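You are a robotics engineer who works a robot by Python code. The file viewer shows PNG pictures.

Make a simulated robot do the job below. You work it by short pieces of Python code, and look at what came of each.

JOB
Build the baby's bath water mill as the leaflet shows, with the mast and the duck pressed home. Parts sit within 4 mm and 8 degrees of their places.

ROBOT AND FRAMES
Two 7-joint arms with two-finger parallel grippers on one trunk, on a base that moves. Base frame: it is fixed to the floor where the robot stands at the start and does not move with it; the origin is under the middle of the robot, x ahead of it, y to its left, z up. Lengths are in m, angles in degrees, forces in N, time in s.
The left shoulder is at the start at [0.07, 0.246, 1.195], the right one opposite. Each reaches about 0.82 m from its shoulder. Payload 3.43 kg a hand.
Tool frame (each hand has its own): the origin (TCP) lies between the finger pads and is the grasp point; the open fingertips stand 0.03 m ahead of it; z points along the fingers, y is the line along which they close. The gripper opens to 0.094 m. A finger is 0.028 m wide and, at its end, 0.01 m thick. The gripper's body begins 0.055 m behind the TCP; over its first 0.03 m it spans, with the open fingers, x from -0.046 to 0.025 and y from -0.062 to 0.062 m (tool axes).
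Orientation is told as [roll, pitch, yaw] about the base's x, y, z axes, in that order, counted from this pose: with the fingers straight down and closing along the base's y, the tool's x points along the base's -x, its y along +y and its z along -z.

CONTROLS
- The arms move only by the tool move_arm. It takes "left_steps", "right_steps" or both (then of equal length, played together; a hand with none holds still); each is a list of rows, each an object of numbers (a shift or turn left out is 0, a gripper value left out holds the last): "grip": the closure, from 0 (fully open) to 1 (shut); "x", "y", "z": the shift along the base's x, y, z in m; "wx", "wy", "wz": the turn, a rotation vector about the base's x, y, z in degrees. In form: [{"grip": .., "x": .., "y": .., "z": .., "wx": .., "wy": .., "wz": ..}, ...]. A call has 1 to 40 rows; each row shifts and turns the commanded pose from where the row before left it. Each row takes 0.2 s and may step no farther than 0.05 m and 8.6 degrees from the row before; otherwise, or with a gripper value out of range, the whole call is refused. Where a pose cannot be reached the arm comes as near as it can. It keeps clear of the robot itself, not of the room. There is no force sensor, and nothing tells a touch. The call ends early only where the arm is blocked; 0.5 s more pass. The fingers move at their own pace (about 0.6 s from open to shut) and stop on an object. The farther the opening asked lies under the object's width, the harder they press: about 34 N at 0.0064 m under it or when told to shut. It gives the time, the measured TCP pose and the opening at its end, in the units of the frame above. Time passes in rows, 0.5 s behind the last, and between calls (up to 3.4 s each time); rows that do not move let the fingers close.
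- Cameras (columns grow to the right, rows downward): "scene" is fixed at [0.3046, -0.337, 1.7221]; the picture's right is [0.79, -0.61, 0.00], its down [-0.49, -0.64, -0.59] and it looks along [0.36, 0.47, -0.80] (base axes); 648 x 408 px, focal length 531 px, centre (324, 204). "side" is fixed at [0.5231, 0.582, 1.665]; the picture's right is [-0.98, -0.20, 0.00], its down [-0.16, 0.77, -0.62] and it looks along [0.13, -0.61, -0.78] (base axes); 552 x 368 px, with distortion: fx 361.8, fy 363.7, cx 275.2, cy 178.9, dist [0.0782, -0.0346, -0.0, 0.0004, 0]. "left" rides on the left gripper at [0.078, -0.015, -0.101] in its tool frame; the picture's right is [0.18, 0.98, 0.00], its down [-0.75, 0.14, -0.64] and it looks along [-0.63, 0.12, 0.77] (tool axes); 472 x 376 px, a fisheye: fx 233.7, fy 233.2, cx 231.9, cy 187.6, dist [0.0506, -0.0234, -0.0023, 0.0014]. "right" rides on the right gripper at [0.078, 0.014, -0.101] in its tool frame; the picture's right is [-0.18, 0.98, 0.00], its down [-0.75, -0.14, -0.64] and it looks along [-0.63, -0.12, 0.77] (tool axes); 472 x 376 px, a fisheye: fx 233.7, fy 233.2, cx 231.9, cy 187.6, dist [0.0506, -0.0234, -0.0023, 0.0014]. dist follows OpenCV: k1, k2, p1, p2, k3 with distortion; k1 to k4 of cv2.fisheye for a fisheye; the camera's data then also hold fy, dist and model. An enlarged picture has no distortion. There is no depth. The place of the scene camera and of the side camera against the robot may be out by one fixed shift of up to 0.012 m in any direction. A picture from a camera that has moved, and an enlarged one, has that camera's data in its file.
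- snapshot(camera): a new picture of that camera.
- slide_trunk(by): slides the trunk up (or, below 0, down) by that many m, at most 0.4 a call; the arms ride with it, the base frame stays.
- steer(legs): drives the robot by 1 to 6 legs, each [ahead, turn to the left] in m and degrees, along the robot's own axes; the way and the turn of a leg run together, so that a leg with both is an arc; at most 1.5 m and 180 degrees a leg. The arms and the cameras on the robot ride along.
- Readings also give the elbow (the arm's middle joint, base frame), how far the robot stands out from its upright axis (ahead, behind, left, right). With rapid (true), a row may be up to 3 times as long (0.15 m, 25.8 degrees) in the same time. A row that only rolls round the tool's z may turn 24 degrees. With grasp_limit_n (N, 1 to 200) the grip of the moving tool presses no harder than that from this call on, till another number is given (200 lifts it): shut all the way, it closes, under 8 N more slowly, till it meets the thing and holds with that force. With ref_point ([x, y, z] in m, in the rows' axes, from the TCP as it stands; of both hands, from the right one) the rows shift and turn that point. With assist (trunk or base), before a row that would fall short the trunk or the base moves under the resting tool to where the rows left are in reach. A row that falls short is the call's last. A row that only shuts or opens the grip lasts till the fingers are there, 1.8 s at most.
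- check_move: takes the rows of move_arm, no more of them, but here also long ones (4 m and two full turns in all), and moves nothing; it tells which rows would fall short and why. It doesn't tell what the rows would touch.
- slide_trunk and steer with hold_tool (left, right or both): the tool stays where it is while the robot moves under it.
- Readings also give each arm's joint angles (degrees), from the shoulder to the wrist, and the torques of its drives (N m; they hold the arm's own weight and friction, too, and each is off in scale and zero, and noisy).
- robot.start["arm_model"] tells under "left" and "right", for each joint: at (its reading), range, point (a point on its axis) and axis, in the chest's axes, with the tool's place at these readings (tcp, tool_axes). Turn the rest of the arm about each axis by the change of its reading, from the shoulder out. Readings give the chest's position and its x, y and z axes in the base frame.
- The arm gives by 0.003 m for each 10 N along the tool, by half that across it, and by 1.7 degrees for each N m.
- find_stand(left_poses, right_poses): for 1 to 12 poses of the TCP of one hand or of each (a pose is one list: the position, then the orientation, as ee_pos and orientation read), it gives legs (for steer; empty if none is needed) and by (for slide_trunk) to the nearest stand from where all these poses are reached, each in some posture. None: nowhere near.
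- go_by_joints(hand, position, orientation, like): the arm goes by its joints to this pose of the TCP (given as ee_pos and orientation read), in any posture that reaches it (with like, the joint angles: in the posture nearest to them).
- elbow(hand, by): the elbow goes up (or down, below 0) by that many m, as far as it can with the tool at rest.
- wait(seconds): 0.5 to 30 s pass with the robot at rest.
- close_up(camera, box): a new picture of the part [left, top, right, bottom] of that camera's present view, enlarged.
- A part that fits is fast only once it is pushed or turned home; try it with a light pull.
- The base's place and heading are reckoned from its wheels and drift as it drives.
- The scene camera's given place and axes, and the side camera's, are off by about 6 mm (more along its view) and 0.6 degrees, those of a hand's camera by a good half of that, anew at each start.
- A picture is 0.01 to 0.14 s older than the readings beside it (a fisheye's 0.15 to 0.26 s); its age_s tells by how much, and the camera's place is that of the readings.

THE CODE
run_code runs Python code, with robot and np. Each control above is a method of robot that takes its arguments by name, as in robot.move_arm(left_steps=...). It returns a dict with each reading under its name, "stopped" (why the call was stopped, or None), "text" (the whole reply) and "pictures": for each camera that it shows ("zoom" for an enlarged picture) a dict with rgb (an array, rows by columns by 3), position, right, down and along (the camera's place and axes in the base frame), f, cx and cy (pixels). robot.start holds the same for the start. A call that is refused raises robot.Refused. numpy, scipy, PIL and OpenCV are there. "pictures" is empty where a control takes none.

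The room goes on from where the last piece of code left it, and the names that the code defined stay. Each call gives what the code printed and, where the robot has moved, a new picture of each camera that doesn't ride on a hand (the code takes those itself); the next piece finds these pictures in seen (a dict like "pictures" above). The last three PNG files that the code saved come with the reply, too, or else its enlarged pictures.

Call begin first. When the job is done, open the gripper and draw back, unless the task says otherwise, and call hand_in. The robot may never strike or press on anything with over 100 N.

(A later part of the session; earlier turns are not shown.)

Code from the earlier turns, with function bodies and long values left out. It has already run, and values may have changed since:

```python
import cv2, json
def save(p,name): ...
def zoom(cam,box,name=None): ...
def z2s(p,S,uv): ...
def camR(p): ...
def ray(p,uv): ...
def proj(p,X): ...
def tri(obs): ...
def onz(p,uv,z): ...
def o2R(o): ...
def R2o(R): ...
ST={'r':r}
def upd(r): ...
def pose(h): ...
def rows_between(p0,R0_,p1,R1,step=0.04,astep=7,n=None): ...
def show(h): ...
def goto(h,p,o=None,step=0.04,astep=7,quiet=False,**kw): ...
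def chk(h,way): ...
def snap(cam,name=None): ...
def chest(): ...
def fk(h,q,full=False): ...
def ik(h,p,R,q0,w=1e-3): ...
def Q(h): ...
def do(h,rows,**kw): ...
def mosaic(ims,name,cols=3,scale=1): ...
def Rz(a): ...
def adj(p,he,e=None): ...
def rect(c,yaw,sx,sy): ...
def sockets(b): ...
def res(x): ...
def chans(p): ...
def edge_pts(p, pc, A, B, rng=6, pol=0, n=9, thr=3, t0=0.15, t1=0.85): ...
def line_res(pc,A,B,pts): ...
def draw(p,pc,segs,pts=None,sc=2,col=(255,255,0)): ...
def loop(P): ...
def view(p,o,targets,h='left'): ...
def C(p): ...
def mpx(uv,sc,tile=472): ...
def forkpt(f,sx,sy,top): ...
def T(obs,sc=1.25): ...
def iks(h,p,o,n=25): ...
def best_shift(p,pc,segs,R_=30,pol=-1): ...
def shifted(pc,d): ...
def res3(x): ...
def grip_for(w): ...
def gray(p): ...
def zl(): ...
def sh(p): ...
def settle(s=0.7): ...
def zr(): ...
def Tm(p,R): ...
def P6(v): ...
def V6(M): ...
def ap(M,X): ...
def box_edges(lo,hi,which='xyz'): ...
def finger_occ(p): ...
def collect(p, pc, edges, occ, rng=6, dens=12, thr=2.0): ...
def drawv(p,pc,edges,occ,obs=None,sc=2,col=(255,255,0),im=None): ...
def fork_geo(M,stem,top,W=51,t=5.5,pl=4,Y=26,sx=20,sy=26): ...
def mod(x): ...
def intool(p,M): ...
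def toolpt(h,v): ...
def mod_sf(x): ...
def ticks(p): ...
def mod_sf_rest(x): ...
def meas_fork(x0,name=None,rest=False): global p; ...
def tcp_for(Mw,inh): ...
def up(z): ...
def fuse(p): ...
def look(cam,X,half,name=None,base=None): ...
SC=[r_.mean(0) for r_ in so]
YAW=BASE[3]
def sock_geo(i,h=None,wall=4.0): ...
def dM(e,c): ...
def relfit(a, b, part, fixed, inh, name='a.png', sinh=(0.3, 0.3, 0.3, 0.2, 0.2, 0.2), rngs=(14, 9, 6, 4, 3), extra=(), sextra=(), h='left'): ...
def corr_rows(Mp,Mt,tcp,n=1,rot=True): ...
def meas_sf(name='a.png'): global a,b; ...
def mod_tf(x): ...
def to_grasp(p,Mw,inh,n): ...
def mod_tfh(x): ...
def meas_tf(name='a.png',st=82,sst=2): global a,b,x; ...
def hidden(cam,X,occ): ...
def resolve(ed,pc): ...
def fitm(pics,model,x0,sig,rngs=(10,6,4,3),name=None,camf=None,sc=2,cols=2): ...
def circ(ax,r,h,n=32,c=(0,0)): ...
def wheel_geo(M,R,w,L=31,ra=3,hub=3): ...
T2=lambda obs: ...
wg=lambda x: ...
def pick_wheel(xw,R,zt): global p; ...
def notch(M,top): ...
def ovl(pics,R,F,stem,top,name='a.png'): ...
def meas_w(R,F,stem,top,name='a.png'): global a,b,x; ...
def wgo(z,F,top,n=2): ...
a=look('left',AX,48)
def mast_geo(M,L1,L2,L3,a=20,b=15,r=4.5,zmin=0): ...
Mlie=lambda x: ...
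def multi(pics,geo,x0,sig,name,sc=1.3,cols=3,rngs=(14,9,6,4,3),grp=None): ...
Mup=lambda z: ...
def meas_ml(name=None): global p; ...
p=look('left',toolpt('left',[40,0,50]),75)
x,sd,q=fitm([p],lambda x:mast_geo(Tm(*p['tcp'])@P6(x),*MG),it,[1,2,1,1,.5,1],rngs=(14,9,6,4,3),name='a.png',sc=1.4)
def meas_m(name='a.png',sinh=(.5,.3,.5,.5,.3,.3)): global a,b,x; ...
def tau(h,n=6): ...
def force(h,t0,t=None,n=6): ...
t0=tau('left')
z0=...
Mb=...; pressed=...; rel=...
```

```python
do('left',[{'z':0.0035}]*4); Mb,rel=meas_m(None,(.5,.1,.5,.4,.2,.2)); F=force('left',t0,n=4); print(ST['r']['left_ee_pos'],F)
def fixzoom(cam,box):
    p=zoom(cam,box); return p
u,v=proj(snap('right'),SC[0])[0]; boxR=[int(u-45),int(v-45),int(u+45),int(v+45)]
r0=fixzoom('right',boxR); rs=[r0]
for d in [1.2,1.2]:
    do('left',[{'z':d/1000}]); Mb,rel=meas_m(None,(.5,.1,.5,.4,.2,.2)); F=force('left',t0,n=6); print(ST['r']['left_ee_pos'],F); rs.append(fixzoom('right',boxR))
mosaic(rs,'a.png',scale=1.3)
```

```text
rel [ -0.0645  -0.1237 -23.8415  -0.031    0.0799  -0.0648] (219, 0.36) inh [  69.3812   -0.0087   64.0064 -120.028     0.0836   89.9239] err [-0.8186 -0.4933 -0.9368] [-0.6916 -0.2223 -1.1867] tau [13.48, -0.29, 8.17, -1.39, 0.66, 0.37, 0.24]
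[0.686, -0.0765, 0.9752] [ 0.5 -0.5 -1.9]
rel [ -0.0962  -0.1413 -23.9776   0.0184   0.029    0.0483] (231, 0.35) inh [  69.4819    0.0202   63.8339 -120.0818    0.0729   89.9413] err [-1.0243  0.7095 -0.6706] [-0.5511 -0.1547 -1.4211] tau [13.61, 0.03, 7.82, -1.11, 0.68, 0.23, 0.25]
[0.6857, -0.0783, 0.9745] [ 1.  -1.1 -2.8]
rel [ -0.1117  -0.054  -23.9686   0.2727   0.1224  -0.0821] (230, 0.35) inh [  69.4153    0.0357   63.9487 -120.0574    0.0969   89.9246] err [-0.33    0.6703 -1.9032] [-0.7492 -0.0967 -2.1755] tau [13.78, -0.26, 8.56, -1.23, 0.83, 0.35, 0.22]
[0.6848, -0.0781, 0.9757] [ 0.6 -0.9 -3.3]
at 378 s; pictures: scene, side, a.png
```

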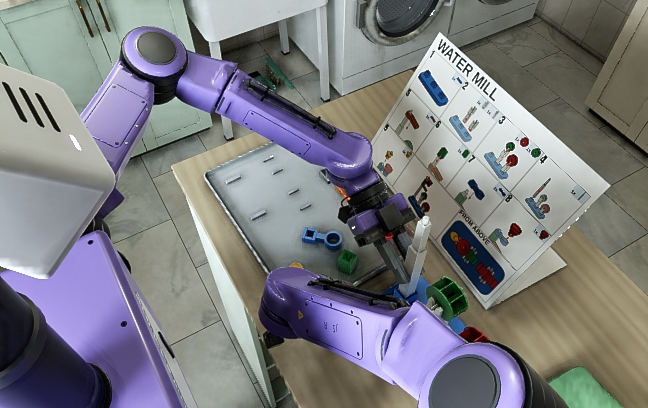

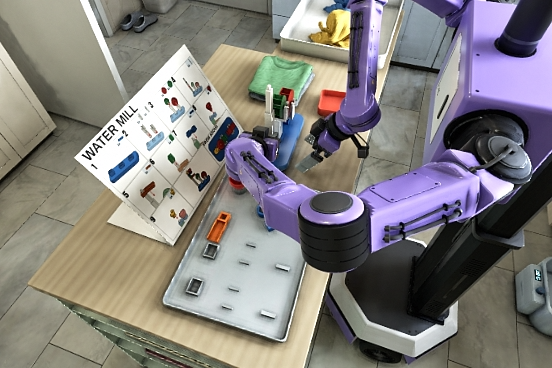

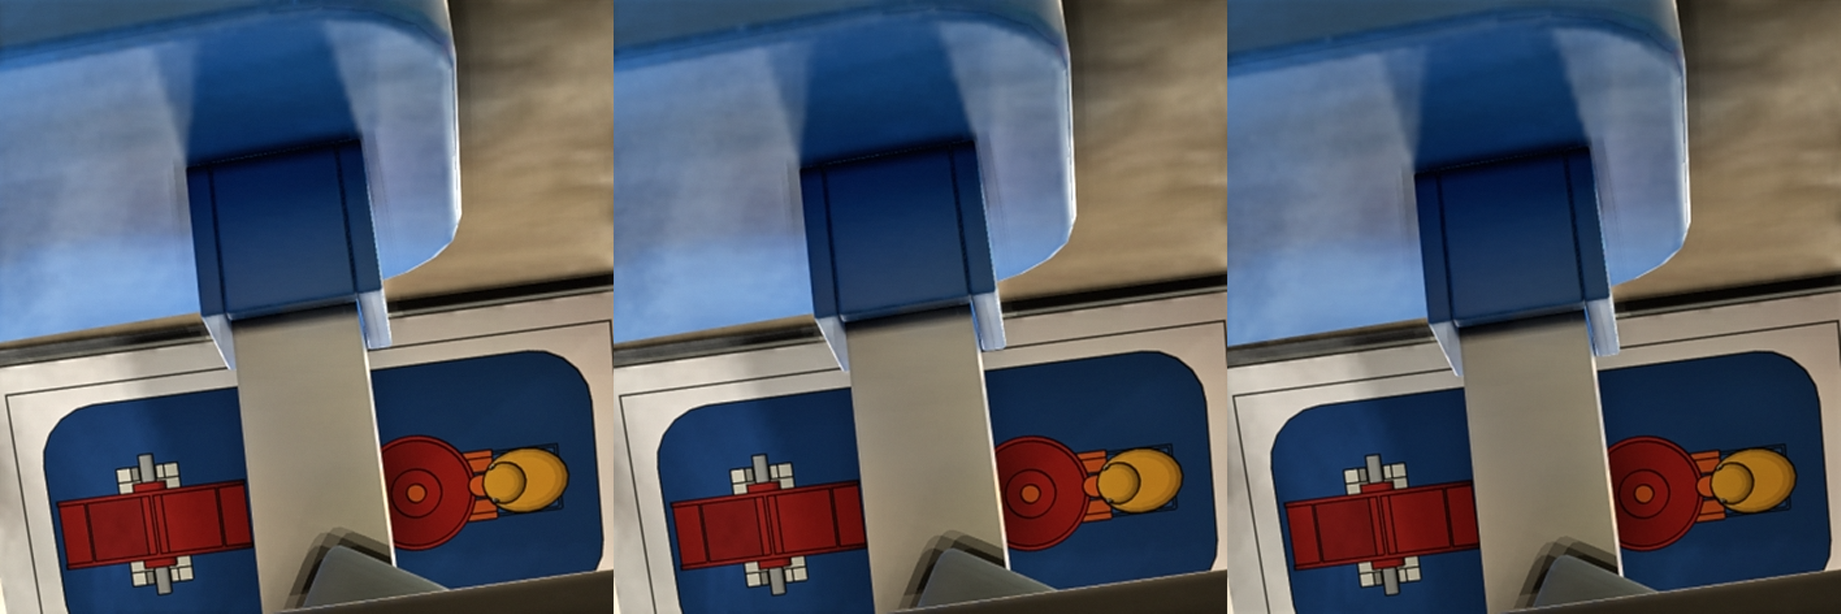

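```python
def shift_of(p,q,box):
    x0,y0,x1,y1=box; A=gray(p)[y0:y1,x0:x1]; B=gray(q)[max(0,y0-25):y1+25,max(0,x0-25):x1+25]
    A=cv2.resize(A,None,fx=4,fy=4,interpolation=cv2.INTER_CUBIC); B=cv2.resize(B,None,fx=4,fy=4,interpolation=cv2.INTER_CUBIC)
    _,mv,_,ml=cv2.minMaxLoc(cv2.matchTemplate(B,A,cv2.TM_CCOEFF_NORMED)); return np.round(np.array(ml)/4-[x0-max(0,x0-25),y0-max(0,y0-25)],1)
for d in [-2,-1.5,-1.5,-2]:
    do('left',[{'z':d/1000}]); F=force('left',t0,n=5); print(ST['r']['left_ee_pos'],F); rs.append(fixzoom('right',boxR))
print(r0['f'])
for q_ in rs: print('socket',shift_of(r0,q_,(125,90,300,200)),'finger',shift_of(r0,q_,(232,400,340,445)),'leaflet',shift_of(r0,q_,(40,330,160,440)))
mosaic([rs[0],rs[2],rs[-1]],'a.png',scale=1.3)
```

```text
[0.6855, -0.0776, 0.9752] [ 0.7  0.3 -1.6]
[0.6855, -0.0775, 0.9749] [1.9 1.6 2.2]
[0.6855, -0.0775, 0.9749] [1.9 1.4 4.7]
[0.6855, -0.0774, 0.9749] [0.9 0.1 8.5]
1185.8
socket [0. 0.] finger [0. 0.] leaflet [0. 0.]
socket [0.  0.5] finger [0. 2.] leaflet [0.2 0.5]
socket [0.8 5.2] finger [-0.2  7.5] leaflet [0.2 0.5]
socket [-0.2 -1.8] finger [ 0.2 -1.5] leaflet [-0.2  0.2]
socket [-1. -3.] finger [-0.2 -3.2] leaflet [-0.8  0. ]
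socket [-0.8 -3. ] finger [ 0. -4.] leaflet [-0.5 -0.5]
socket [ 0.8 -3.5] finger [ 1.5 -5.5] leaflet [ 0.5 -1.5]
at 390 s; pictures: scene, side, a.png
```

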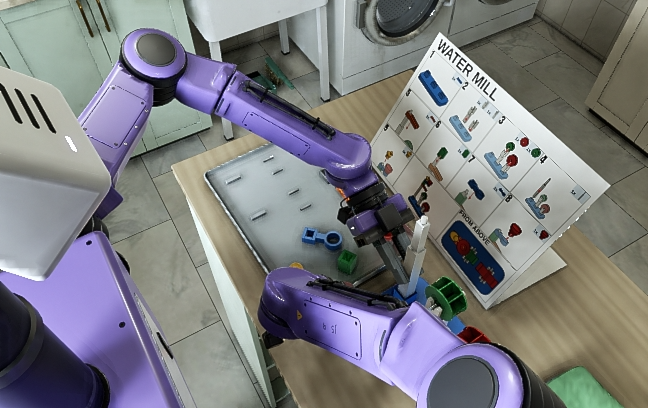

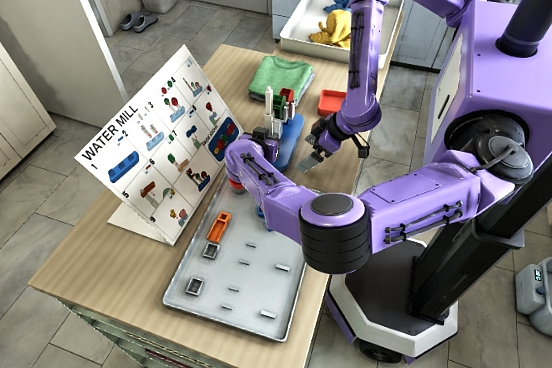

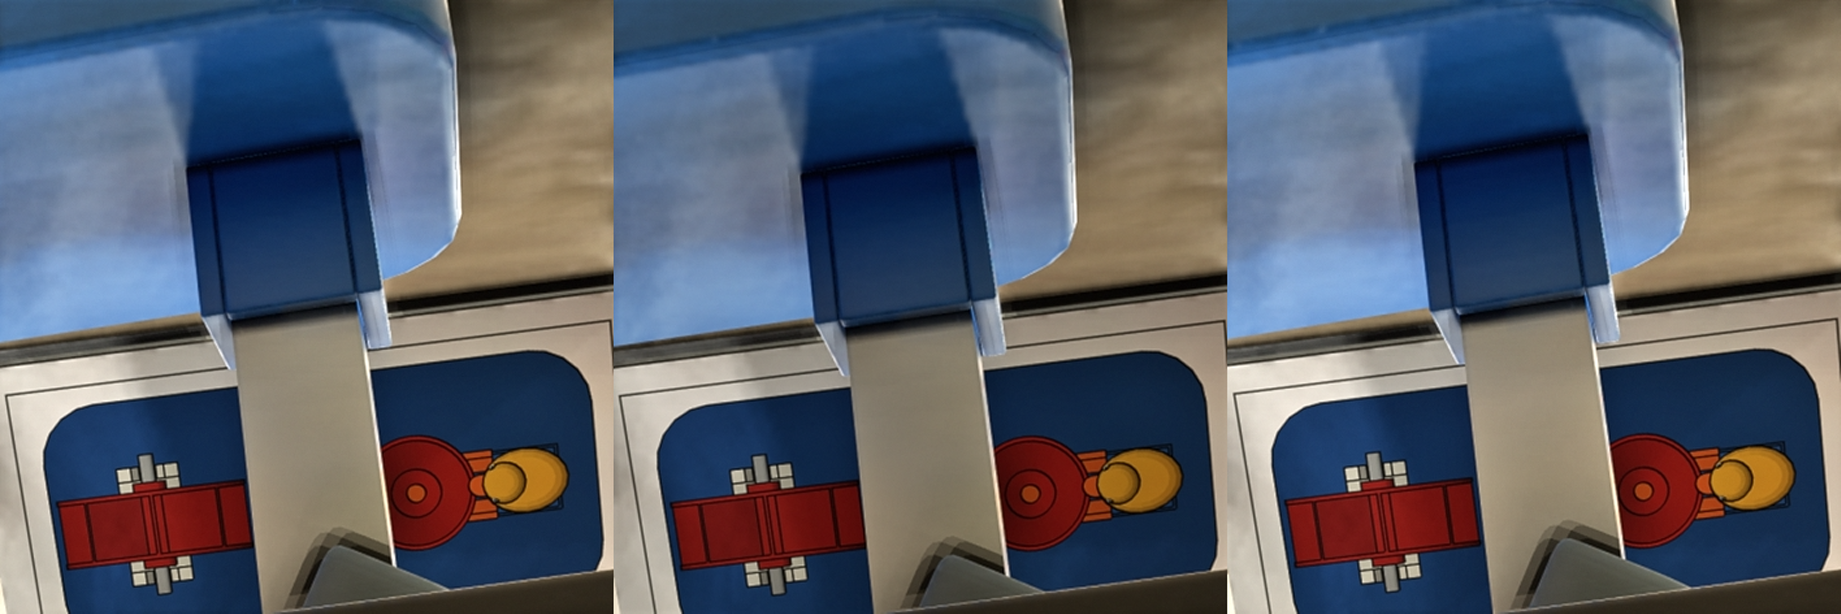

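```python
do('left',[{'z':0.002}]*2); settle(0.5); do('left',[{'grip':grip_for(0.05)}]); settle(0.5)
P_,R_=pose('left'); goto('left',P_-R_[:,2]*0.03,step=0.01); goto('left',P_-R_[:,2]*0.03+[0,0.07,0.07],step=0.03)
goto('right',[0.53,-0.2,1.08],[0,-30,-5])
goto('left',[0.70,0.12,1.06],[0,0,-60]); 
CH=np.array([0.757,0.14,0.87]); SP=np.array([0.65,0.02,0.88]); HO=np.array([0.648,0.095,0.872]); FU=np.array([0.742,0.02,0.895]); DU=np.array([0.558,0.055,0.885])
tg=[(CH,46),(SP,34),(HO,44),(FU,38),(DU,36)]
PV=[view([0.72,0.12,1.0],[0,0,-70],tg),view([0.70,0.08,1.0],[0,0,-5],tg),view([0.62,0.08,1.0],[0,-10,10],tg)]
mosaic([v[0] for v in PV]+[v[1] for v in PV],'a.png',scale=1.25); mosaic([v[2] for v in PV]+[v[3] for v in PV],'b.png',scale=1.25); mosaic([v[4] for v in PV],'c.png',scale=1.25)
```

```text
left t 394.0 pos [0.6873, -0.0496, 0.988] ori [-0.3, -59.8, -95.0] w 0.0503 q [105.5, 53.2, 52.9, 101.1, -0.1, -46.0, -82.6] tau [12.51, -0.6, 7.02, -0.44, 0.51, 0.26, 0.15] stopped None
left t 395.4 pos [0.6879, 0.017, 1.0594] ori [-0.2, -59.9, -95.0] w 0.0503 q [118.9, 64.3, 49.1, 103.5, -0.7, -60.3, -71.4] tau [10.53, -4.39, 7.85, -1.58, 0.64, 0.37, 0.14] stopped None
right t 397.0 pos [0.5278, -0.1997, 1.0806] ori [0.2, -30.0, -5.0] w 0.0935 q [139.3, 28.8, 64.5, 138.7, 67.4, 77.6, -97.3] tau [9.15, 1.35, 5.61, -4.71, -0.35, 0.07, -0.03] stopped None
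left t 399.7 pos [0.6998, 0.1187, 1.0609] ori [0.1, 0.0, -60.0] w 0.0503 q [149.2, 35.9, 20.5, 104.3, -27.0, -73.3, -4.2] tau [10.58, -4.52, 5.04, -4.27, -0.09, 0.19, 0.13] stopped None
left t 400.7 pos [0.718, 0.1197, 1.0014] ori [0.0, 0.3, -70.0] w 0.0503 q [138.2, 36.5, 23.2, 100.3, -34.2, -67.8, -14.5] tau [12.36, -3.1, 5.06, -3.62, -0.16, 0.26, 0.17] stopped None
left t 403.7 pos [0.7004, 0.0802, 0.9961] ori [0.3, -0.1, -5.2] w 0.0503 q [143.5, 18.9, 13.4, 104.3, -18.7, -54.1, 40.2] tau [11.98, -2.13, 3.19, -4.75, 0.13, 0.31, 0.12] stopped None
Traceback (most recent call last):
  File "code14", line 7, in view
    return [look(h,X,half,base=b) for X,half in targets]
            ~~~~^^^^^^^^^^^^^^^^^
  File "code35", line 9, in look
    p=_look(cam,X,half,name,base)
  File "code11", line 7, in look
    p=zoom(cam,box,name); p['cam']=cam
  File "code2", line 6, in zoom
    p=robot.close_up(camera=cam,box=[int(b) for b in box])['pictures']['zoom']
      ~~~~~~~~~~~~~~^^^^^^^^^^^^^^^^^^^^^^^^^^^^^^^^^^^^^^
Refused: -14 is not a number from 0 to 376
at 404 s; pictures: scene, side, 1015_zoom.png, 1016_zoom.png, 1017_zoom.png
```

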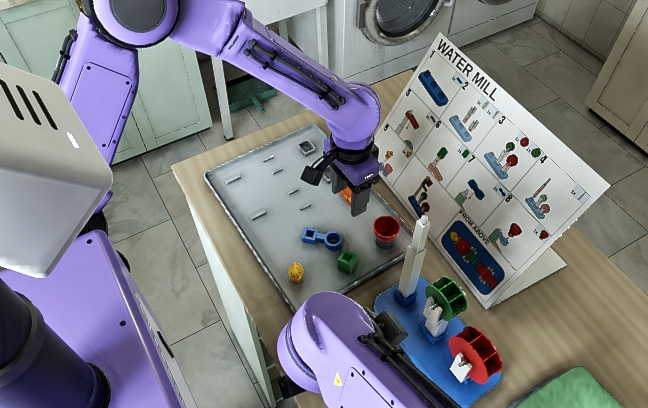

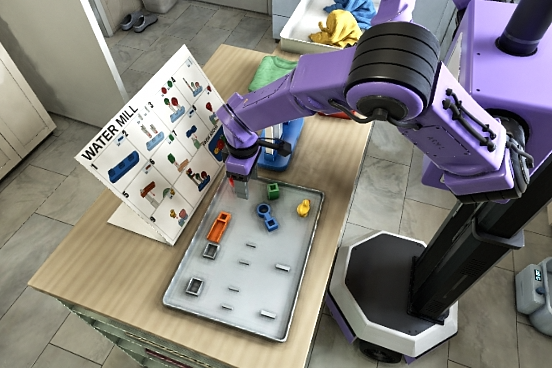

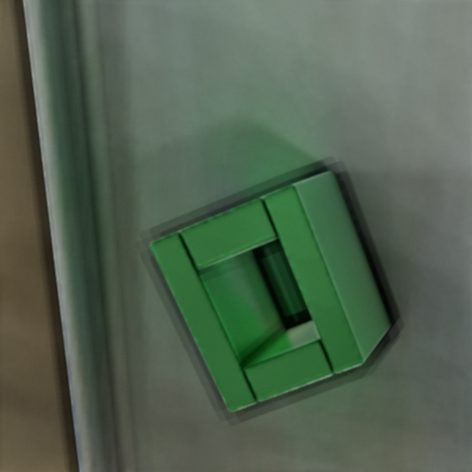

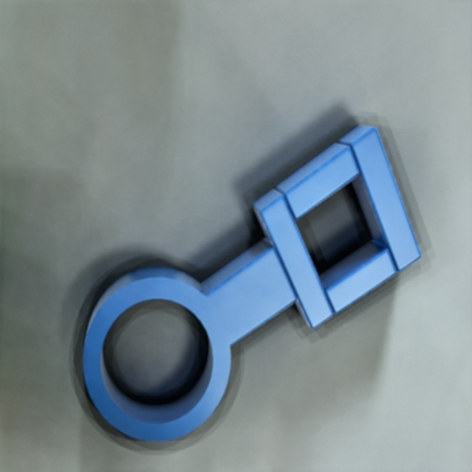

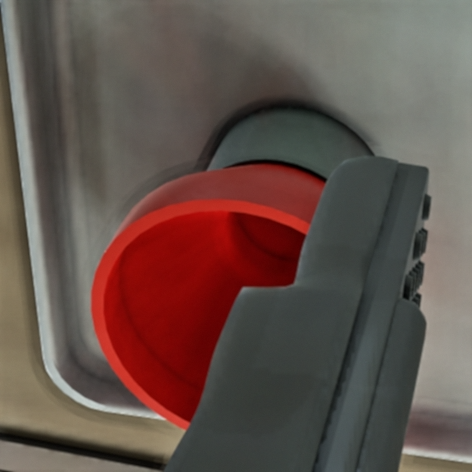

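```python
do('left',[{'grip':0.0}])
tg=[(CH,46),(SP,34),(HO,44)]
PV=[view([0.70,0.09,1.0],[0,0,-5],tg),view([0.71,0.08,0.99],[0,0,-80],tg),view([0.70,0.11,1.0],[0,-10,45],tg)]
mosaic([v[0] for v in PV],'a.png',scale=1.25); mosaic([v[1] for v in PV],'b.png',scale=1.25); mosaic([v[2] for v in PV],'c.png',scale=1.25)
```

```text
left t 405.7 pos [0.6996, 0.0892, 1.001] ori [0.1, -0.1, -5.0] w 0.0941 q [144.7, 20.0, 12.3, 105.0, -18.8, -54.4, 39.4] tau [12.14, -1.36, 3.2, -4.61, -0.03, 0.21, 0.1] stopped None
left t 409.0 pos [0.7096, 0.0801, 0.9899] ori [-0.4, 0.0, -79.9] w 0.0941 q [134.6, 34.1, 28.0, 101.7, -36.4, -66.5, -18.6] tau [12.36, -2.09, 5.06, -3.86, -0.12, 0.28, 0.14] stopped None
left t 413.6 pos [0.6995, 0.1092, 0.9999] ori [0.3, -10.2, 44.8] w 0.0941 q [149.4, 2.4, 1.4, 110.5, -9.4, -39.8, 77.8] tau [10.83, 0.01, 0.58, -5.14, 0.02, 0.2, 0.11] stopped None
at 414 s; pictures: scene, side, a.png, b.png, c.png
```

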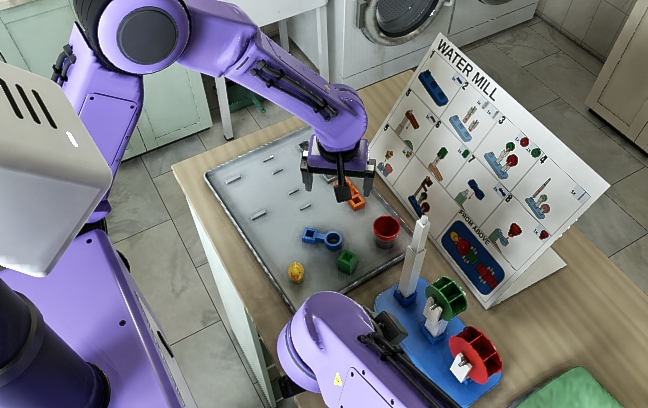

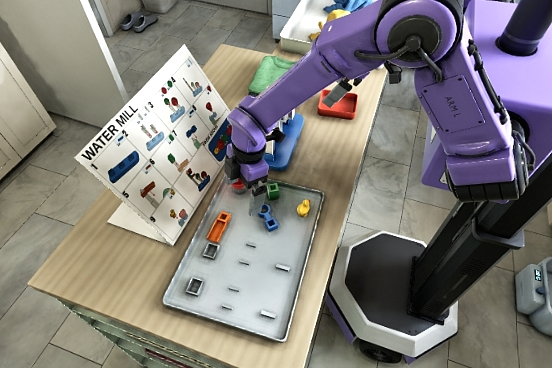

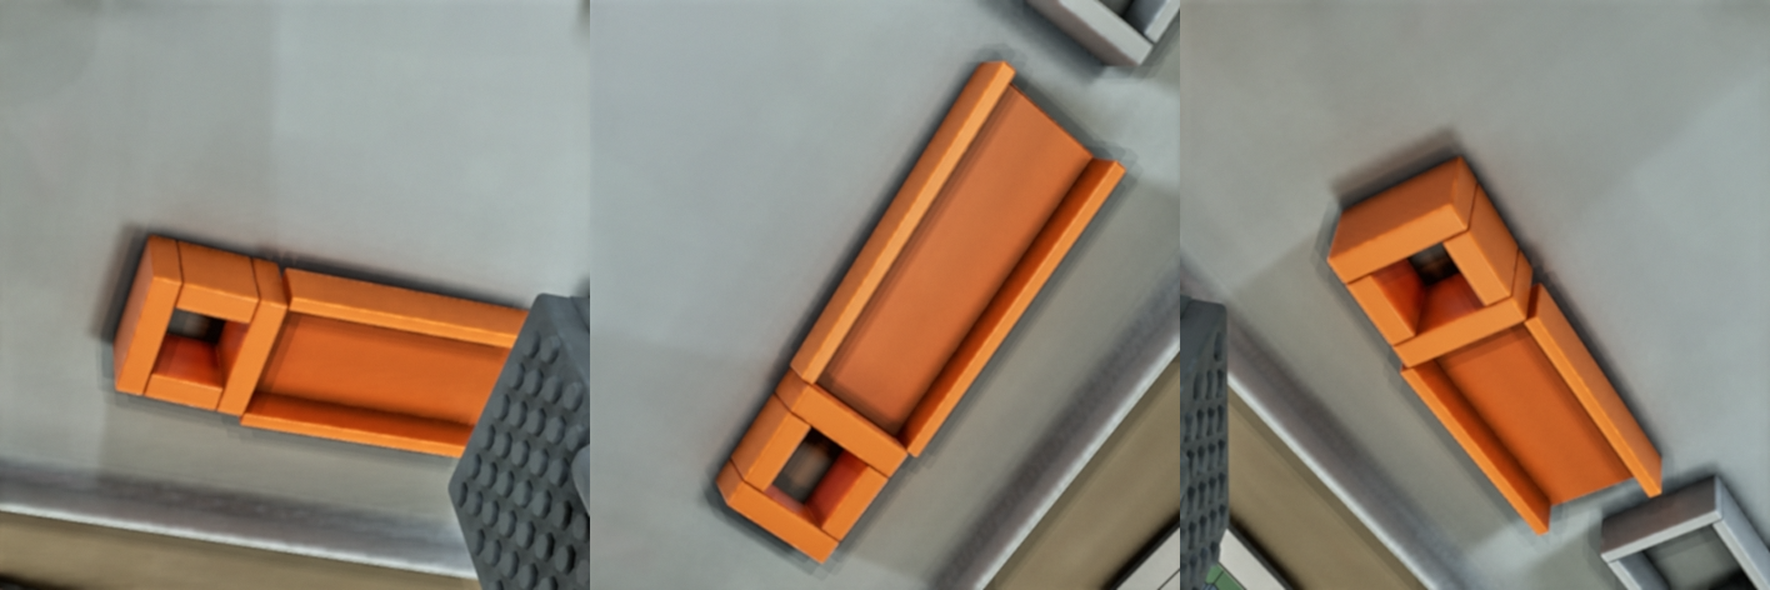

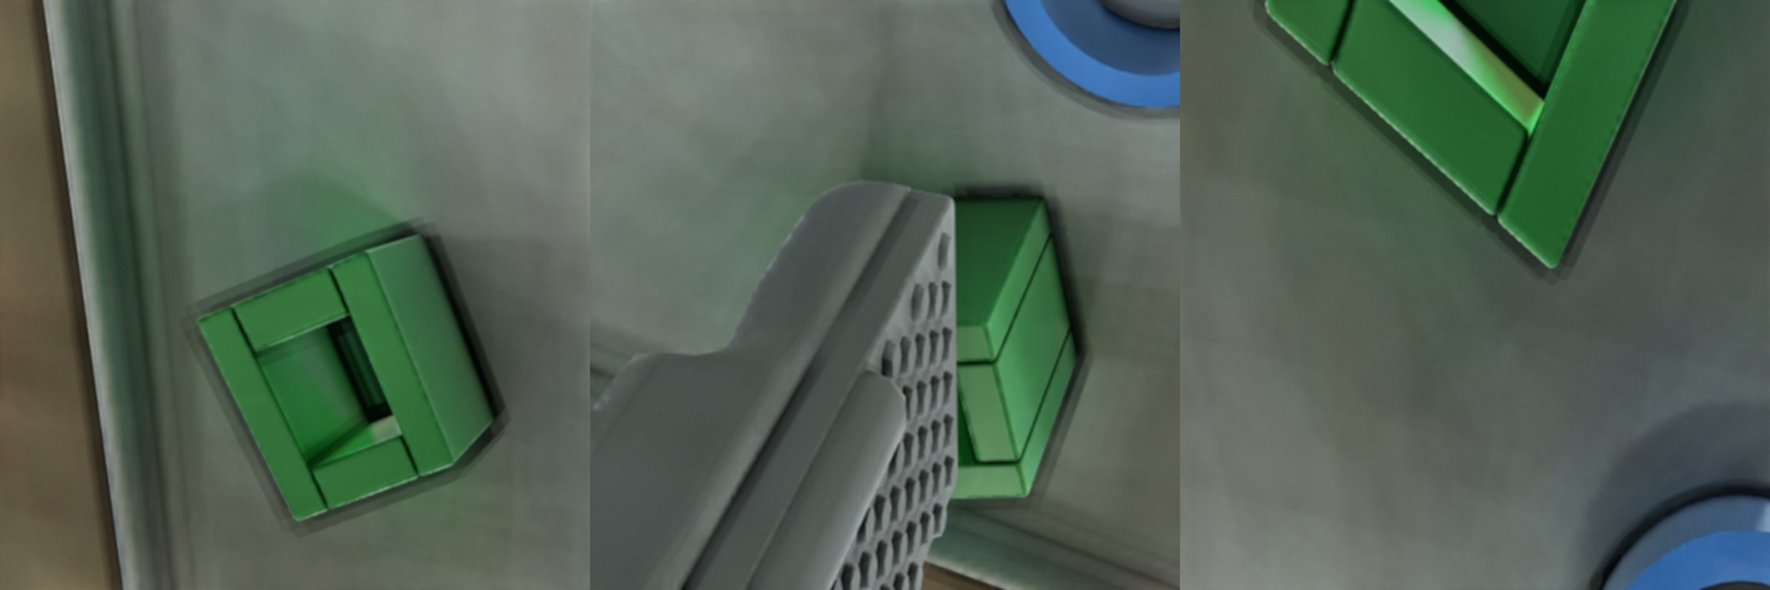

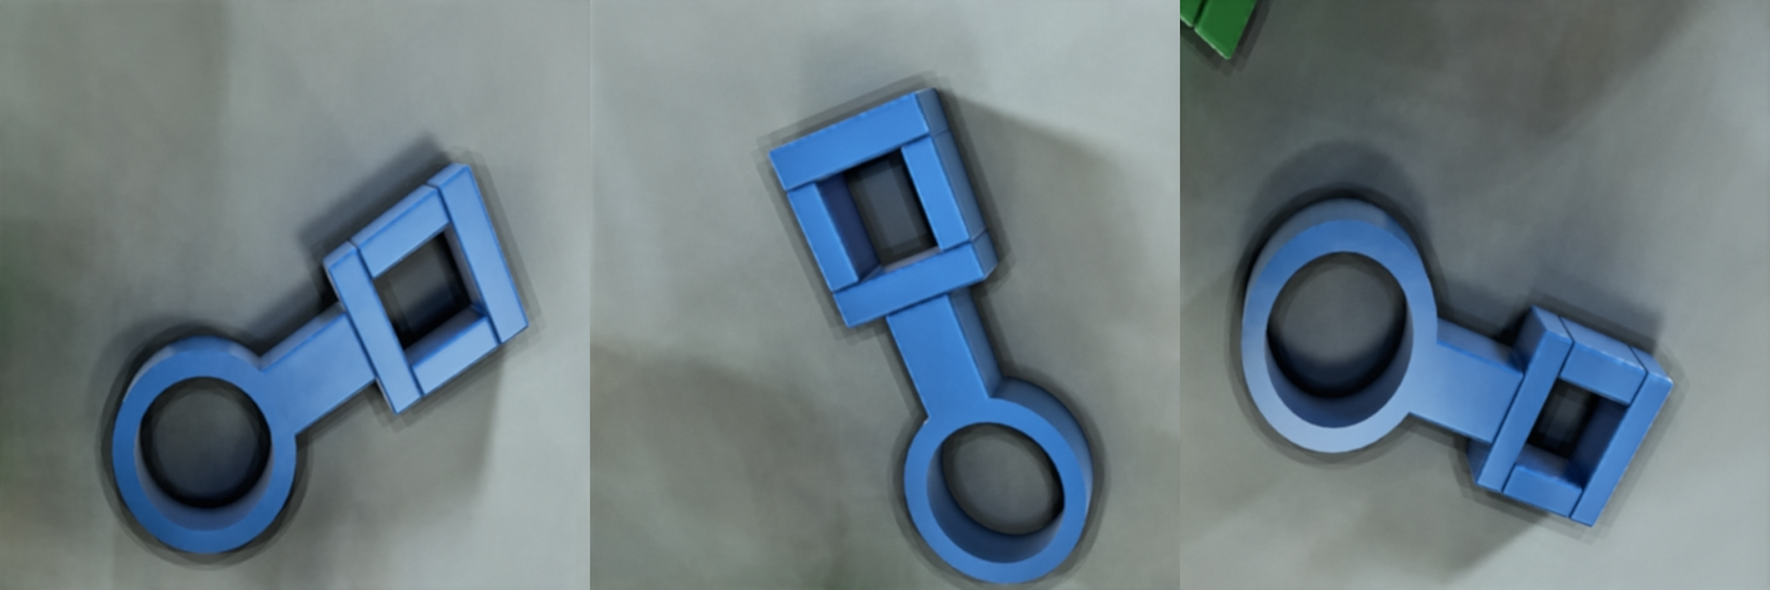

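```python
cc=[T2([(PV[0][0],a_),(PV[1][0],b_),(PV[2][0],c_)]) for a_,b_,c_ in [((153,277),(726,502),(1465,229)),((285,305),(806,382),(1528,319)),((241,415),(907,455),(1406,366)),((116,389),(823,563),(1343,283))]]
for c_ in cc: print(c_)
e1=T2([(PV[1][0],(1124,171)),(PV[2][0],(1546,534))]); e2=T2([(PV[1][0],(1003,62)),(PV[2][0],(1660,494))]); print(e1,e2)
print('bottom',T2([(PV[0][0],(150,237)),(PV[2][0],(1461,157))]))
hc=[T2([(PV[0][2],a_),(PV[1][2],b_),(PV[2][2],c_)]) for a_,b_,c_ in [((468,168),(770,152),(1671,383)),((527,326),(916,96),(1591,526)),((397,413),(986,276),(1478,483)),((329,275),(848,327),(1545,333))]]
for c_ in hc: print(c_)
print('ring',T2([(PV[0][2],(203,453)),(PV[1][2],(995,493)),(PV[2][2],(1337,340))]))
def collar_geo(M,o,i,h):
    A,a=o/2,i/2; sq=lambda s,z:np.array([[-s,-s,z],[-s,s,z],[s,s,z],[s,-s,z]])
    E=box_edges((-A,-A,0),(A,A,h))+loop(sq(a,h))+loop(sq(a,0))
    occ=[(M,(-A,-A,0),(-a,A,h)),(M,(a,-A,0),(A,A,h)),(M,(-A,-A,0),(A,-a,h)),(M,(-A,a,0),(A,A,h))]
    return [(ap(M,u),ap(M,v)) for u,v in E],occ
def chute_geo(M,o=25,i=15,h=16,w=26,L=70,z0=16,z1=10):
    E,occ=collar_geo(M,o,i,h)
    for xx in(-w/2,-w/2+3,w/2-3,w/2): E.append((ap(M,(xx,o/2+2,z0)),ap(M,(xx,L,z1))))
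    occ+=[(M,(-w/2+.5,o/2,0),(w/2-.5,L,min(z0,z1)-1))]
    return E,occ
def holder_geo(M,o=25,i=15,h=16,d=43,ro=15.5,ri=11.5,hr=16,w=12):
    E,occ=collar_geo(M,o,i,h)
    E+=loop(ap(M,circ(2,ri,hr,20,(0,d))))+[e for k,e in enumerate(loop(ap(M,circ(2,ro,hr,24,(0,d))))) if not 16<=k<=19]
    for xx in(-w/2,w/2): E.append((ap(M,(xx,o/2+1,hr)),ap(M,(xx,d-ro,hr))))
    occ+=[(M,2,ro,0,hr-.1,(0,d)),(M,(-w/2,o/2,0),(w/2,d-ri,hr-.1))]
    return E,occ
c0=np.mean([c_[0] for c_ in cc],0)*1000; ee=(e1[0]+e2[0])*500-c0; print(c0,ee)
xc,sd,q=multi([v[0] for v in PV],lambda x:chute_geo(P6(x[:6]),*x[6:13]),np.r_[c0[:2],862,0,0,np.degrees(np.arctan2(-ee[0],ee[1])),25,15,c0[2]-862,26,np.hypot(*ee[:2]),c0[2]-862,c0[2]+ee[2]-862],[2,2,1,1,.3,2,1,1,2,1,0,2,2],'a.png'); print(xc,sd,q)
h0=np.mean([c_[0] for c_ in hc],0)*1000; rr_=T2([(PV[0][2],(203,453)),(PV[1][2],(995,493)),(PV[2][2],(1337,340))])[0]*1000-h0; print(h0,rr_)
xh,sd,q=multi([v[2] for v in PV],lambda x:holder_geo(P6(x[:6]),*x[6:14]),np.r_[h0[:2],862,0,0,np.degrees(np.arctan2(-rr_[0],rr_[1])),25,15,h0[2]-862,np.hypot(*rr_[:2]),15.5,11.5,h0[2]-862+rr_[2],12],[2,2,1,.3,.3,2,1,1,2,1,1,1,2,2],'b.png'); print(xh,sd,q)
```

```text
(array([0.7416, 0.1106, 0.8841]), array([0.002 , 0.0008, 0.0013]))
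(array([0.7476, 0.1351, 0.878 ]), array([0.0006, 0.0004, 0.0002]))
(array([0.7737, 0.131 , 0.8774]), array([0.0002, 0.0001, 0.0001]))
(array([0.7665, 0.1069, 0.8838]), array([0.0019, 0.0008, 0.0013]))
(array([0.7822, 0.1837, 0.8735]), array([0.0009, 0.0009])) (array([0.7542, 0.1881, 0.8729]), array([0.0001, 0.0001]))
bottom (array([0.7438, 0.1096, 0.8634]), array([0.0003, 0.0003]))
(array([0.6181, 0.1173, 0.878 ]), array([0.0003, 0.0001, 0.0002]))
(array([0.6384, 0.1326, 0.8785]), array([0.0001, 0.    , 0.0001]))
(array([0.6536, 0.1128, 0.8782]), array([0.0001, 0.0003, 0.0004]))
(array([0.6338, 0.0971, 0.8794]), array([0.0005, 0.0003, 0.0004]))
ring (array([0.6637, 0.078 , 0.877 ]), array([0.0001, 0.0001, 0.0001]))
[757.3454 120.9091 880.8572] [10.8538 64.9751 -7.6586]
[758.8305 120.4877 862.347    0.127    0.0664  -8.9568  25.8984  14.9888  15.5081  26.8274  65.8754  17.966   12.5688] [0.4683 0.3249 0.7485 0.3543 0.2481 0.2246 0.1247 0.1177 0.2354 0.1267 0.     0.2635 0.5788] (416, 0.27)
[635.9817 114.9344 878.5251] [ 27.7091 -36.984   -1.4832]
[ 635.6365  114.8902  862.814     0.2001   -0.0094 -142.4052   25.789    15.0878   15.0828   46.3911   17.116    12.9845   14.9116   11.7427] [0.2995 0.3137 0.7594 0.2137 0.1807 0.0628 0.1091 0.0959 0.2984 0.1627 0.0666 0.0544 0.3502 0.1552] (529, 0.24)
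at 414 s; pictures: a.png, b.png
```

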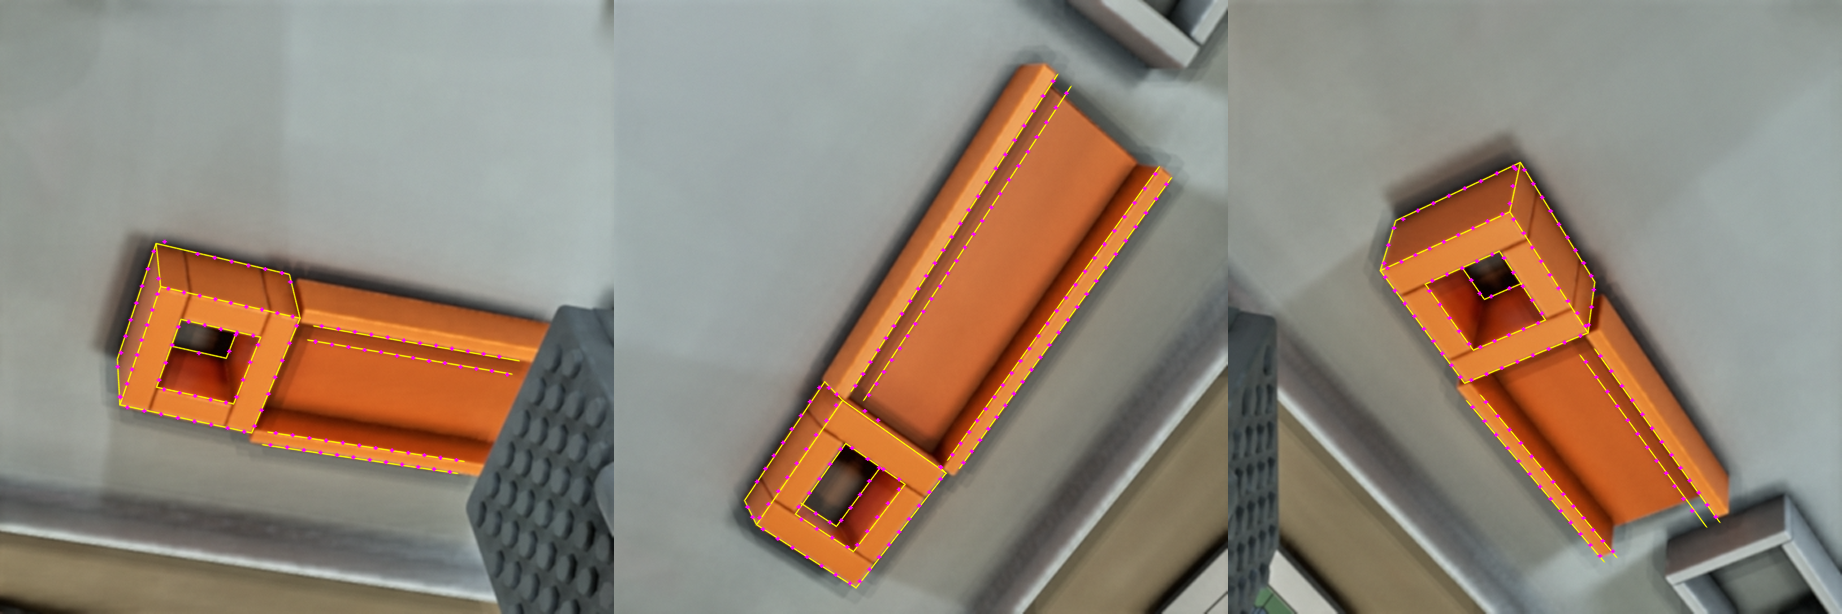

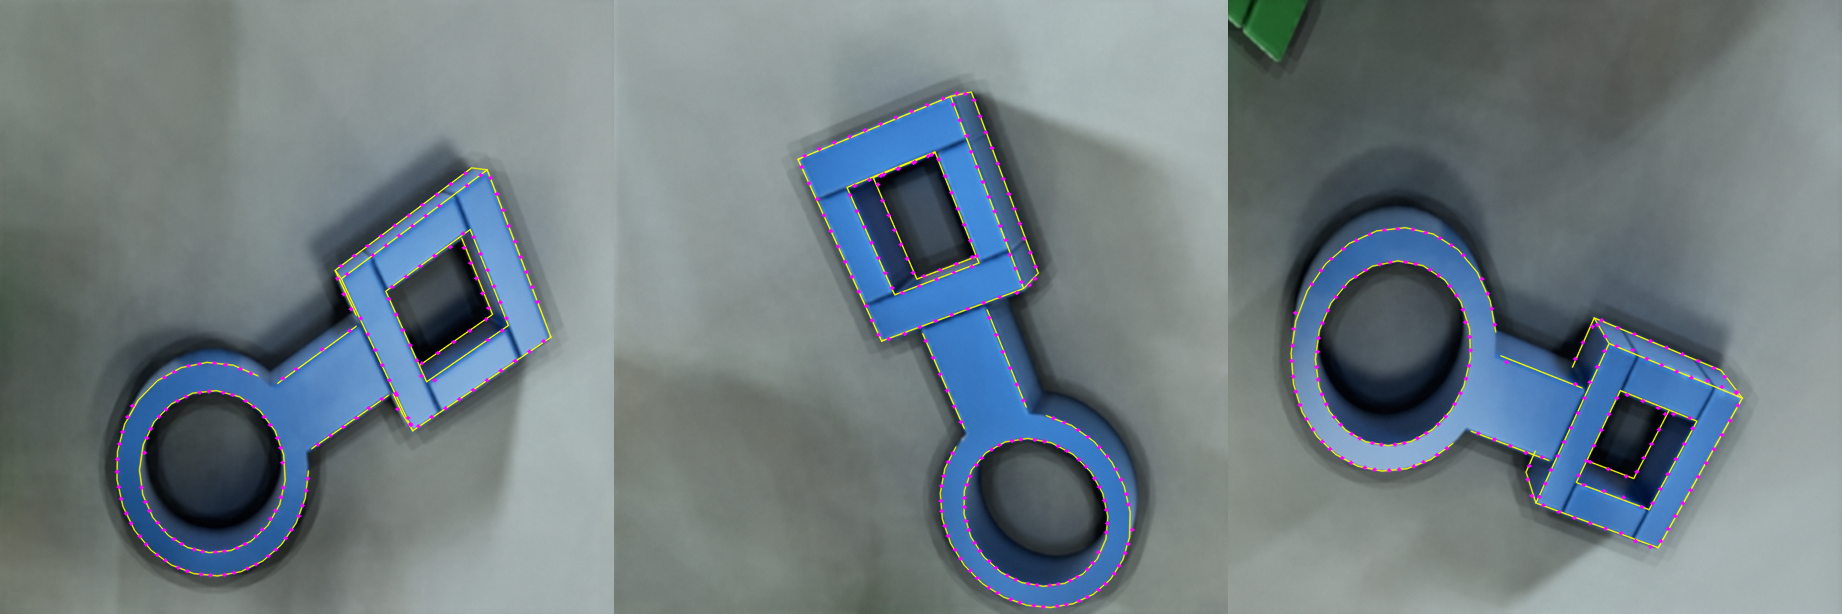

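```python
CG=(26,15,15.8,28,66,16,11); MC=P6(np.r_[xc[:3],0,0,xc[5]])
GC=np.r_[3,0.1,33.5,179.8,0.4,-89.8]
pg,Rg=tcp_for(MC,GC); print(pg,R2o(Rg))
MAST=Tm(SC[0]-up(0.0258),Rz(YAW))
pp,Rp=tcp_for(MAST@P6([0,0,250,0,0,180]),GC); print(pp,R2o(Rp))
way=[(pg+up(0.08),Rg),(pg,Rg),(pg+[0,0,0.15],Rg),([0.70,0.12,1.12],[0,0,-5]),([0.70,0.08,1.19],Rp),(pp+up(0.025),Rp),(pp-up(0.085),Rp)]
t=chk('left',way); print(t); print(chk('right',[([0.565,-0.085,1.16],[0,-33,-5])]))
assert t.startswith('every')
do('left',[{'grip':grip_for(0.046)}]); goto('left',pg+up(0.08),Rg); goto('left',pg+up(0.025),Rg,step=0.02); settle()
def meas_part(geo,M0,name=None,half=52,off=(0,10,8)):
    global p
    p=look('left',ap(M0,off),half)
    x,sd,q=fitm([p],lambda x:geo(P6(x)),V6(M0),[2,2,1,.1,.1,.5],rngs=(14,9,6,4,3),name=name,sc=1.4); it=intool(p,P6(x)); print(x,q,'in tool',it); return P6(x),it
cgeo=lambda M:chute_geo(M,*CG)
M_,it=meas_part(cgeo,MC)
do('left',to_grasp(p,M_,GC+[0,0,2,0,0,0],4)); settle(); M_,it=meas_part(cgeo,MC,'a.png'); show('left')
```

```text
[0.7596 0.1233 0.8959] [ 0.3993 -0.2014 81.2432]
[ 0.6825 -0.1006  1.1639] [  0.3993  -0.2014 -94.9451]
every row is in reach
every row is in reach
left t 416.6 pos [0.7603, 0.1243, 0.9755] ori [0.5, -0.2, 81.1] w 0.0465 q [135.1, 6.3, -1.9, 88.8, 9.6, -54.3, 100.2] tau [13.91, -0.43, 0.48, -5.2, 0.02, 0.32, 0.14] stopped None
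left t 417.7 pos [0.7607, 0.1221, 0.9213] ori [0.4, -0.3, 81.1] w 0.0465 q [127.7, 6.0, -1.8, 86.9, 8.5, -47.7, 97.9] tau [14.41, -1.06, 0.72, -4.51, -0.07, 0.29, 0.07] stopped None
[758.374  120.8712 862.3269   0.0153  -0.002   -9.1426] (117, 0.43) in tool [  2.282    0.0428  59.4563 179.6847   0.489  -89.7459]
[758.7713 120.062  862.1787   0.0227  -0.0265  -8.5033] (117, 0.44) in tool [   2.7476   -0.5778   35.5278 -179.9967    0.0221  -90.3596]
left t 420.4 pos [0.7591, 0.1229, 0.898] ori [0.0, -0.1, 81.1] w 0.0465 q [124.6, 6.3, -1.7, 86.3, 8.0, -44.3, 96.4] tau [14.72, -0.52, 0.71, -4.62, 0.03, 0.22, 0.12] stopped None
at 420 s; pictures: scene, side, a.png
```

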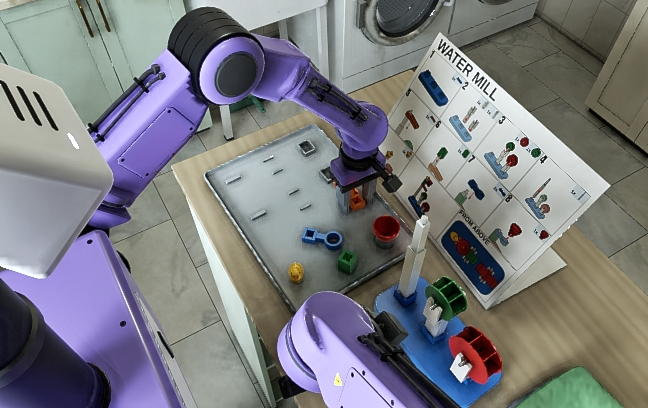

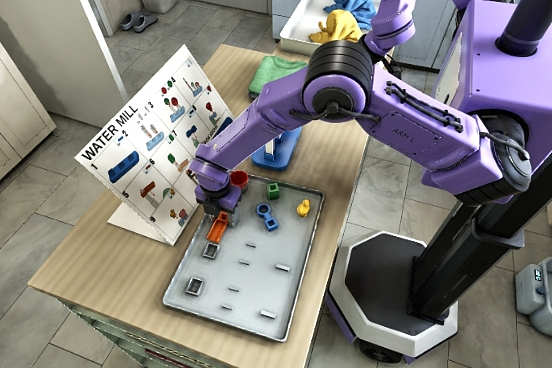

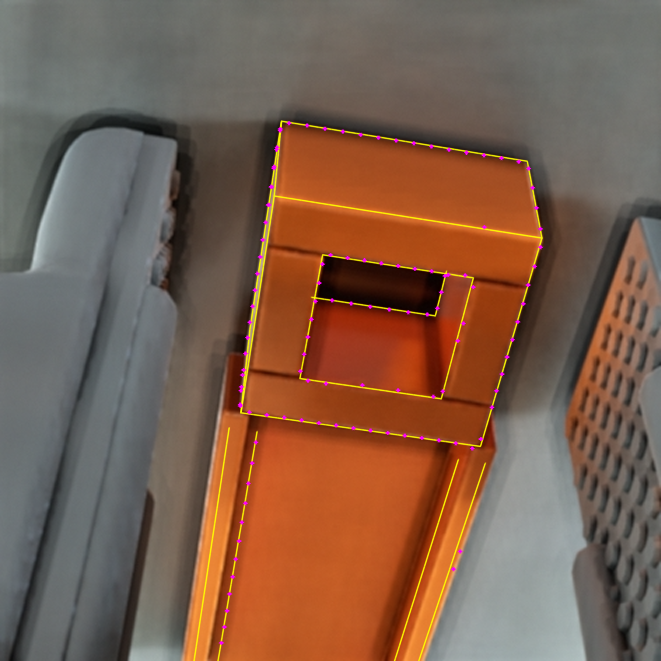

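```python
GC=np.r_[-3.5,0.1,33.5,179.8,0.4,-89.8]
do('left',to_grasp(p,M_,GC,2)); settle(); M_,it=meas_part(cgeo,MC)
assert abs(it[1])<1.5 and it[0]<-2
do('left',[{'grip':1.0}],grasp_limit_n=25); settle(); show('left')
do('left',[{'z':0.005}]*3+[{'z':0.03}]*2); settle(); show('left')
def meas_inh(geo,it,name=None,half=50,off=(0,10,8),sig=(1,1,1,1,.5,.5)):
    global p
    p=look('left',ap(Tm(*pose('left'))@P6(it),off),half)
    x,sd,q=fitm([p],lambda x:geo(Tm(*p['tcp'])@P6(x)),it,sig,rngs=(14,9,6,4,3),name=name,sc=1.4); print('in hand',x,sd,q); return x
CG=(26,15,15.8,29,66,16,11)
INH=meas_inh(cgeo,it,'a.png')
```

```text
[758.3848 120.7253 862.4137   0.0062  -0.0069  -9.0057] (123, 0.38) in tool [ -4.2329   0.1118  33.74   179.7377   0.4977 -89.4035]
left t 423.5 pos [0.7589, 0.116, 0.8958] ori [0.4, -0.2, 81.6] w 0.0257 q [123.9, 5.2, -1.5, 85.6, 8.6, -44.9, 97.7] tau [14.46, -0.28, 0.32, -4.74, 0.02, 0.27, 0.16] stopped None
left t 425.8 pos [0.7589, 0.1161, 0.9706] ori [0.5, -0.1, 81.6] w 0.0257 q [134.5, 5.8, -1.3, 89.0, 9.3, -53.4, 101.2] tau [13.98, -0.54, 0.94, -5.74, 0.01, 0.28, 0.14] stopped None
in hand [ -4.5449   0.2825  33.993  180.521    0.372  -89.9909] [0.2291 0.1164 0.333  0.2363 0.3401 0.1604] (79, 0.31)
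at 426 s; pictures: scene, side, a.png
```

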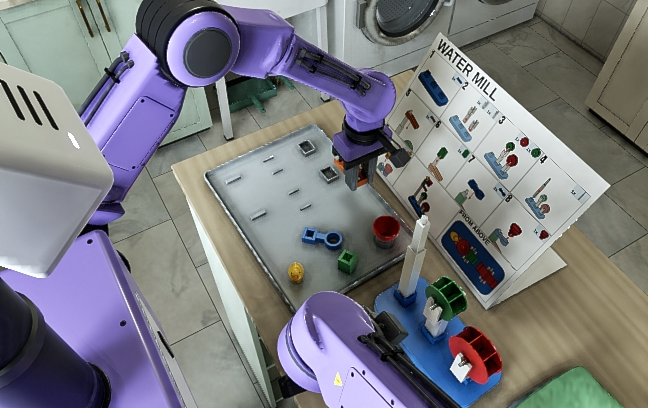

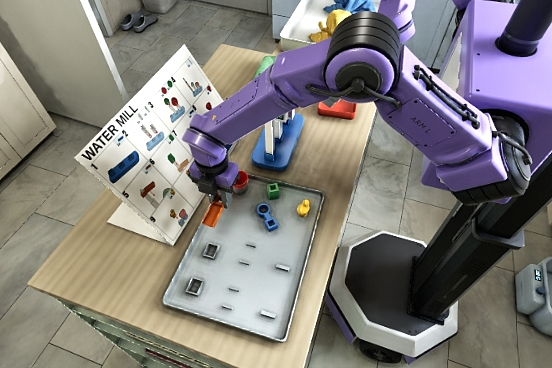

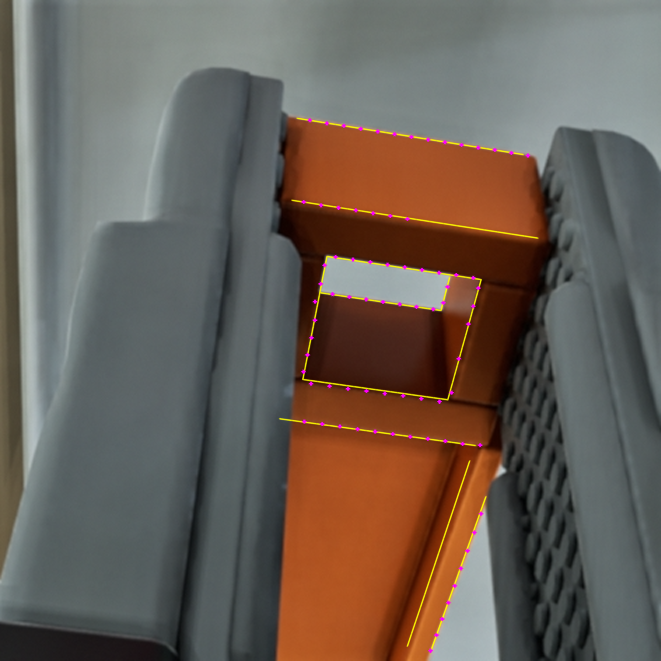

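```python
INH[3]=180.1
goto('left',[0.72,0.15,1.08],[0,0,60]); goto('left',[0.70,0.14,1.13],[0,0,-10]); 
pp,Rp=tcp_for(MAST@P6([0,0,263,0,0,180]),INH)
goto('left',[0.70,0.10,1.19],Rp); assert not ST['bad']
goto('right',[0.56,-0.10,1.14],[0,-33,-5]); goto('right',[0.565,-0.085,1.145],[0,-33,-5])
goto('left',pp+up(0.012),Rp,step=0.03); goto('left',pp,Rp,step=0.01); settle()
a=look('left',ap(MAST,(0,0,235)),50); b=look('right',ap(MAST,(0,0,235)),42)
def mtop(M=None):
    return mast_geo(MAST if M is None else M,165,230,243,20,14,4.7,zmin=100)
e,o=cgeo(Tm(*a['tcp'])@P6(INH)); e2,o2=mtop()
mosaic([drawv(q_,C(q_),resolve(e+e2,C(q_)),o+o2+finger_occ(q_)) for q_ in (a,b)],'a.png',cols=2)
```

```text
left t 427.2 pos [0.7187, 0.1502, 1.0798] ori [0.0, 0.1, 60.2] w 0.0257 q [154.3, 13.5, -1.1, 98.8, 3.5, -65.1, 86.3] tau [11.08, -2.64, 2.21, -5.9, 0.13, 0.3, 0.07] stopped None
left t 430.0 pos [0.7019, 0.1413, 1.1308] ori [0.1, -0.2, -9.8] w 0.0257 q [160.3, 29.1, 12.0, 100.6, -11.4, -79.7, 36.8] tau [9.55, -3.89, 4.16, -5.65, -0.05, 0.26, 0.15] stopped None
left t 433.1 pos [0.6994, 0.0989, 1.1909] ori [0.2, 0.1, -95.3] w 0.0257 q [152.5, 39.9, 36.9, 95.1, -15.6, -102.4, -25.1] tau [10.62, -3.51, 5.95, -5.07, 0.02, 0.17, 0.1] stopped None
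right t 434.5 pos [0.561, -0.0978, 1.1405] ori [-0.3, -32.6, -5.3] w 0.0935 q [139.2, 10.3, 74.6, 117.2, 74.9, 84.3, -102.7] tau [9.5, 4.69, 6.22, -5.24, -0.56, -0.12, 0.0] stopped None
right t 435.3 pos [0.5646, -0.0848, 1.1435] ori [-0.1, -33.3, -4.7] w 0.0935 q [139.1, 8.2, 75.1, 114.9, 74.8, 84.3, -103.1] tau [9.12, 4.36, 6.37, -5.69, -0.56, -0.15, -0.01] stopped None
left t 437.2 pos [0.6831, -0.0951, 1.1896] ori [0.2, 0.1, -95.2] w 0.0257 q [143.4, 13.5, 48.3, 83.5, -6.4, -96.2, -14.0] tau [12.47, 3.29, 4.64, -5.25, -0.08, 0.3, 0.13] stopped None
left t 438.3 pos [0.6837, -0.0926, 1.1784] ori [0.2, 0.1, -95.2] w 0.0257 q [142.9, 14.0, 47.8, 85.2, -8.1, -94.0, -14.6] tau [12.36, 3.21, 4.38, -5.18, -0.08, 0.29, 0.08] stopped None
at 439 s; pictures: scene, side, a.png
```

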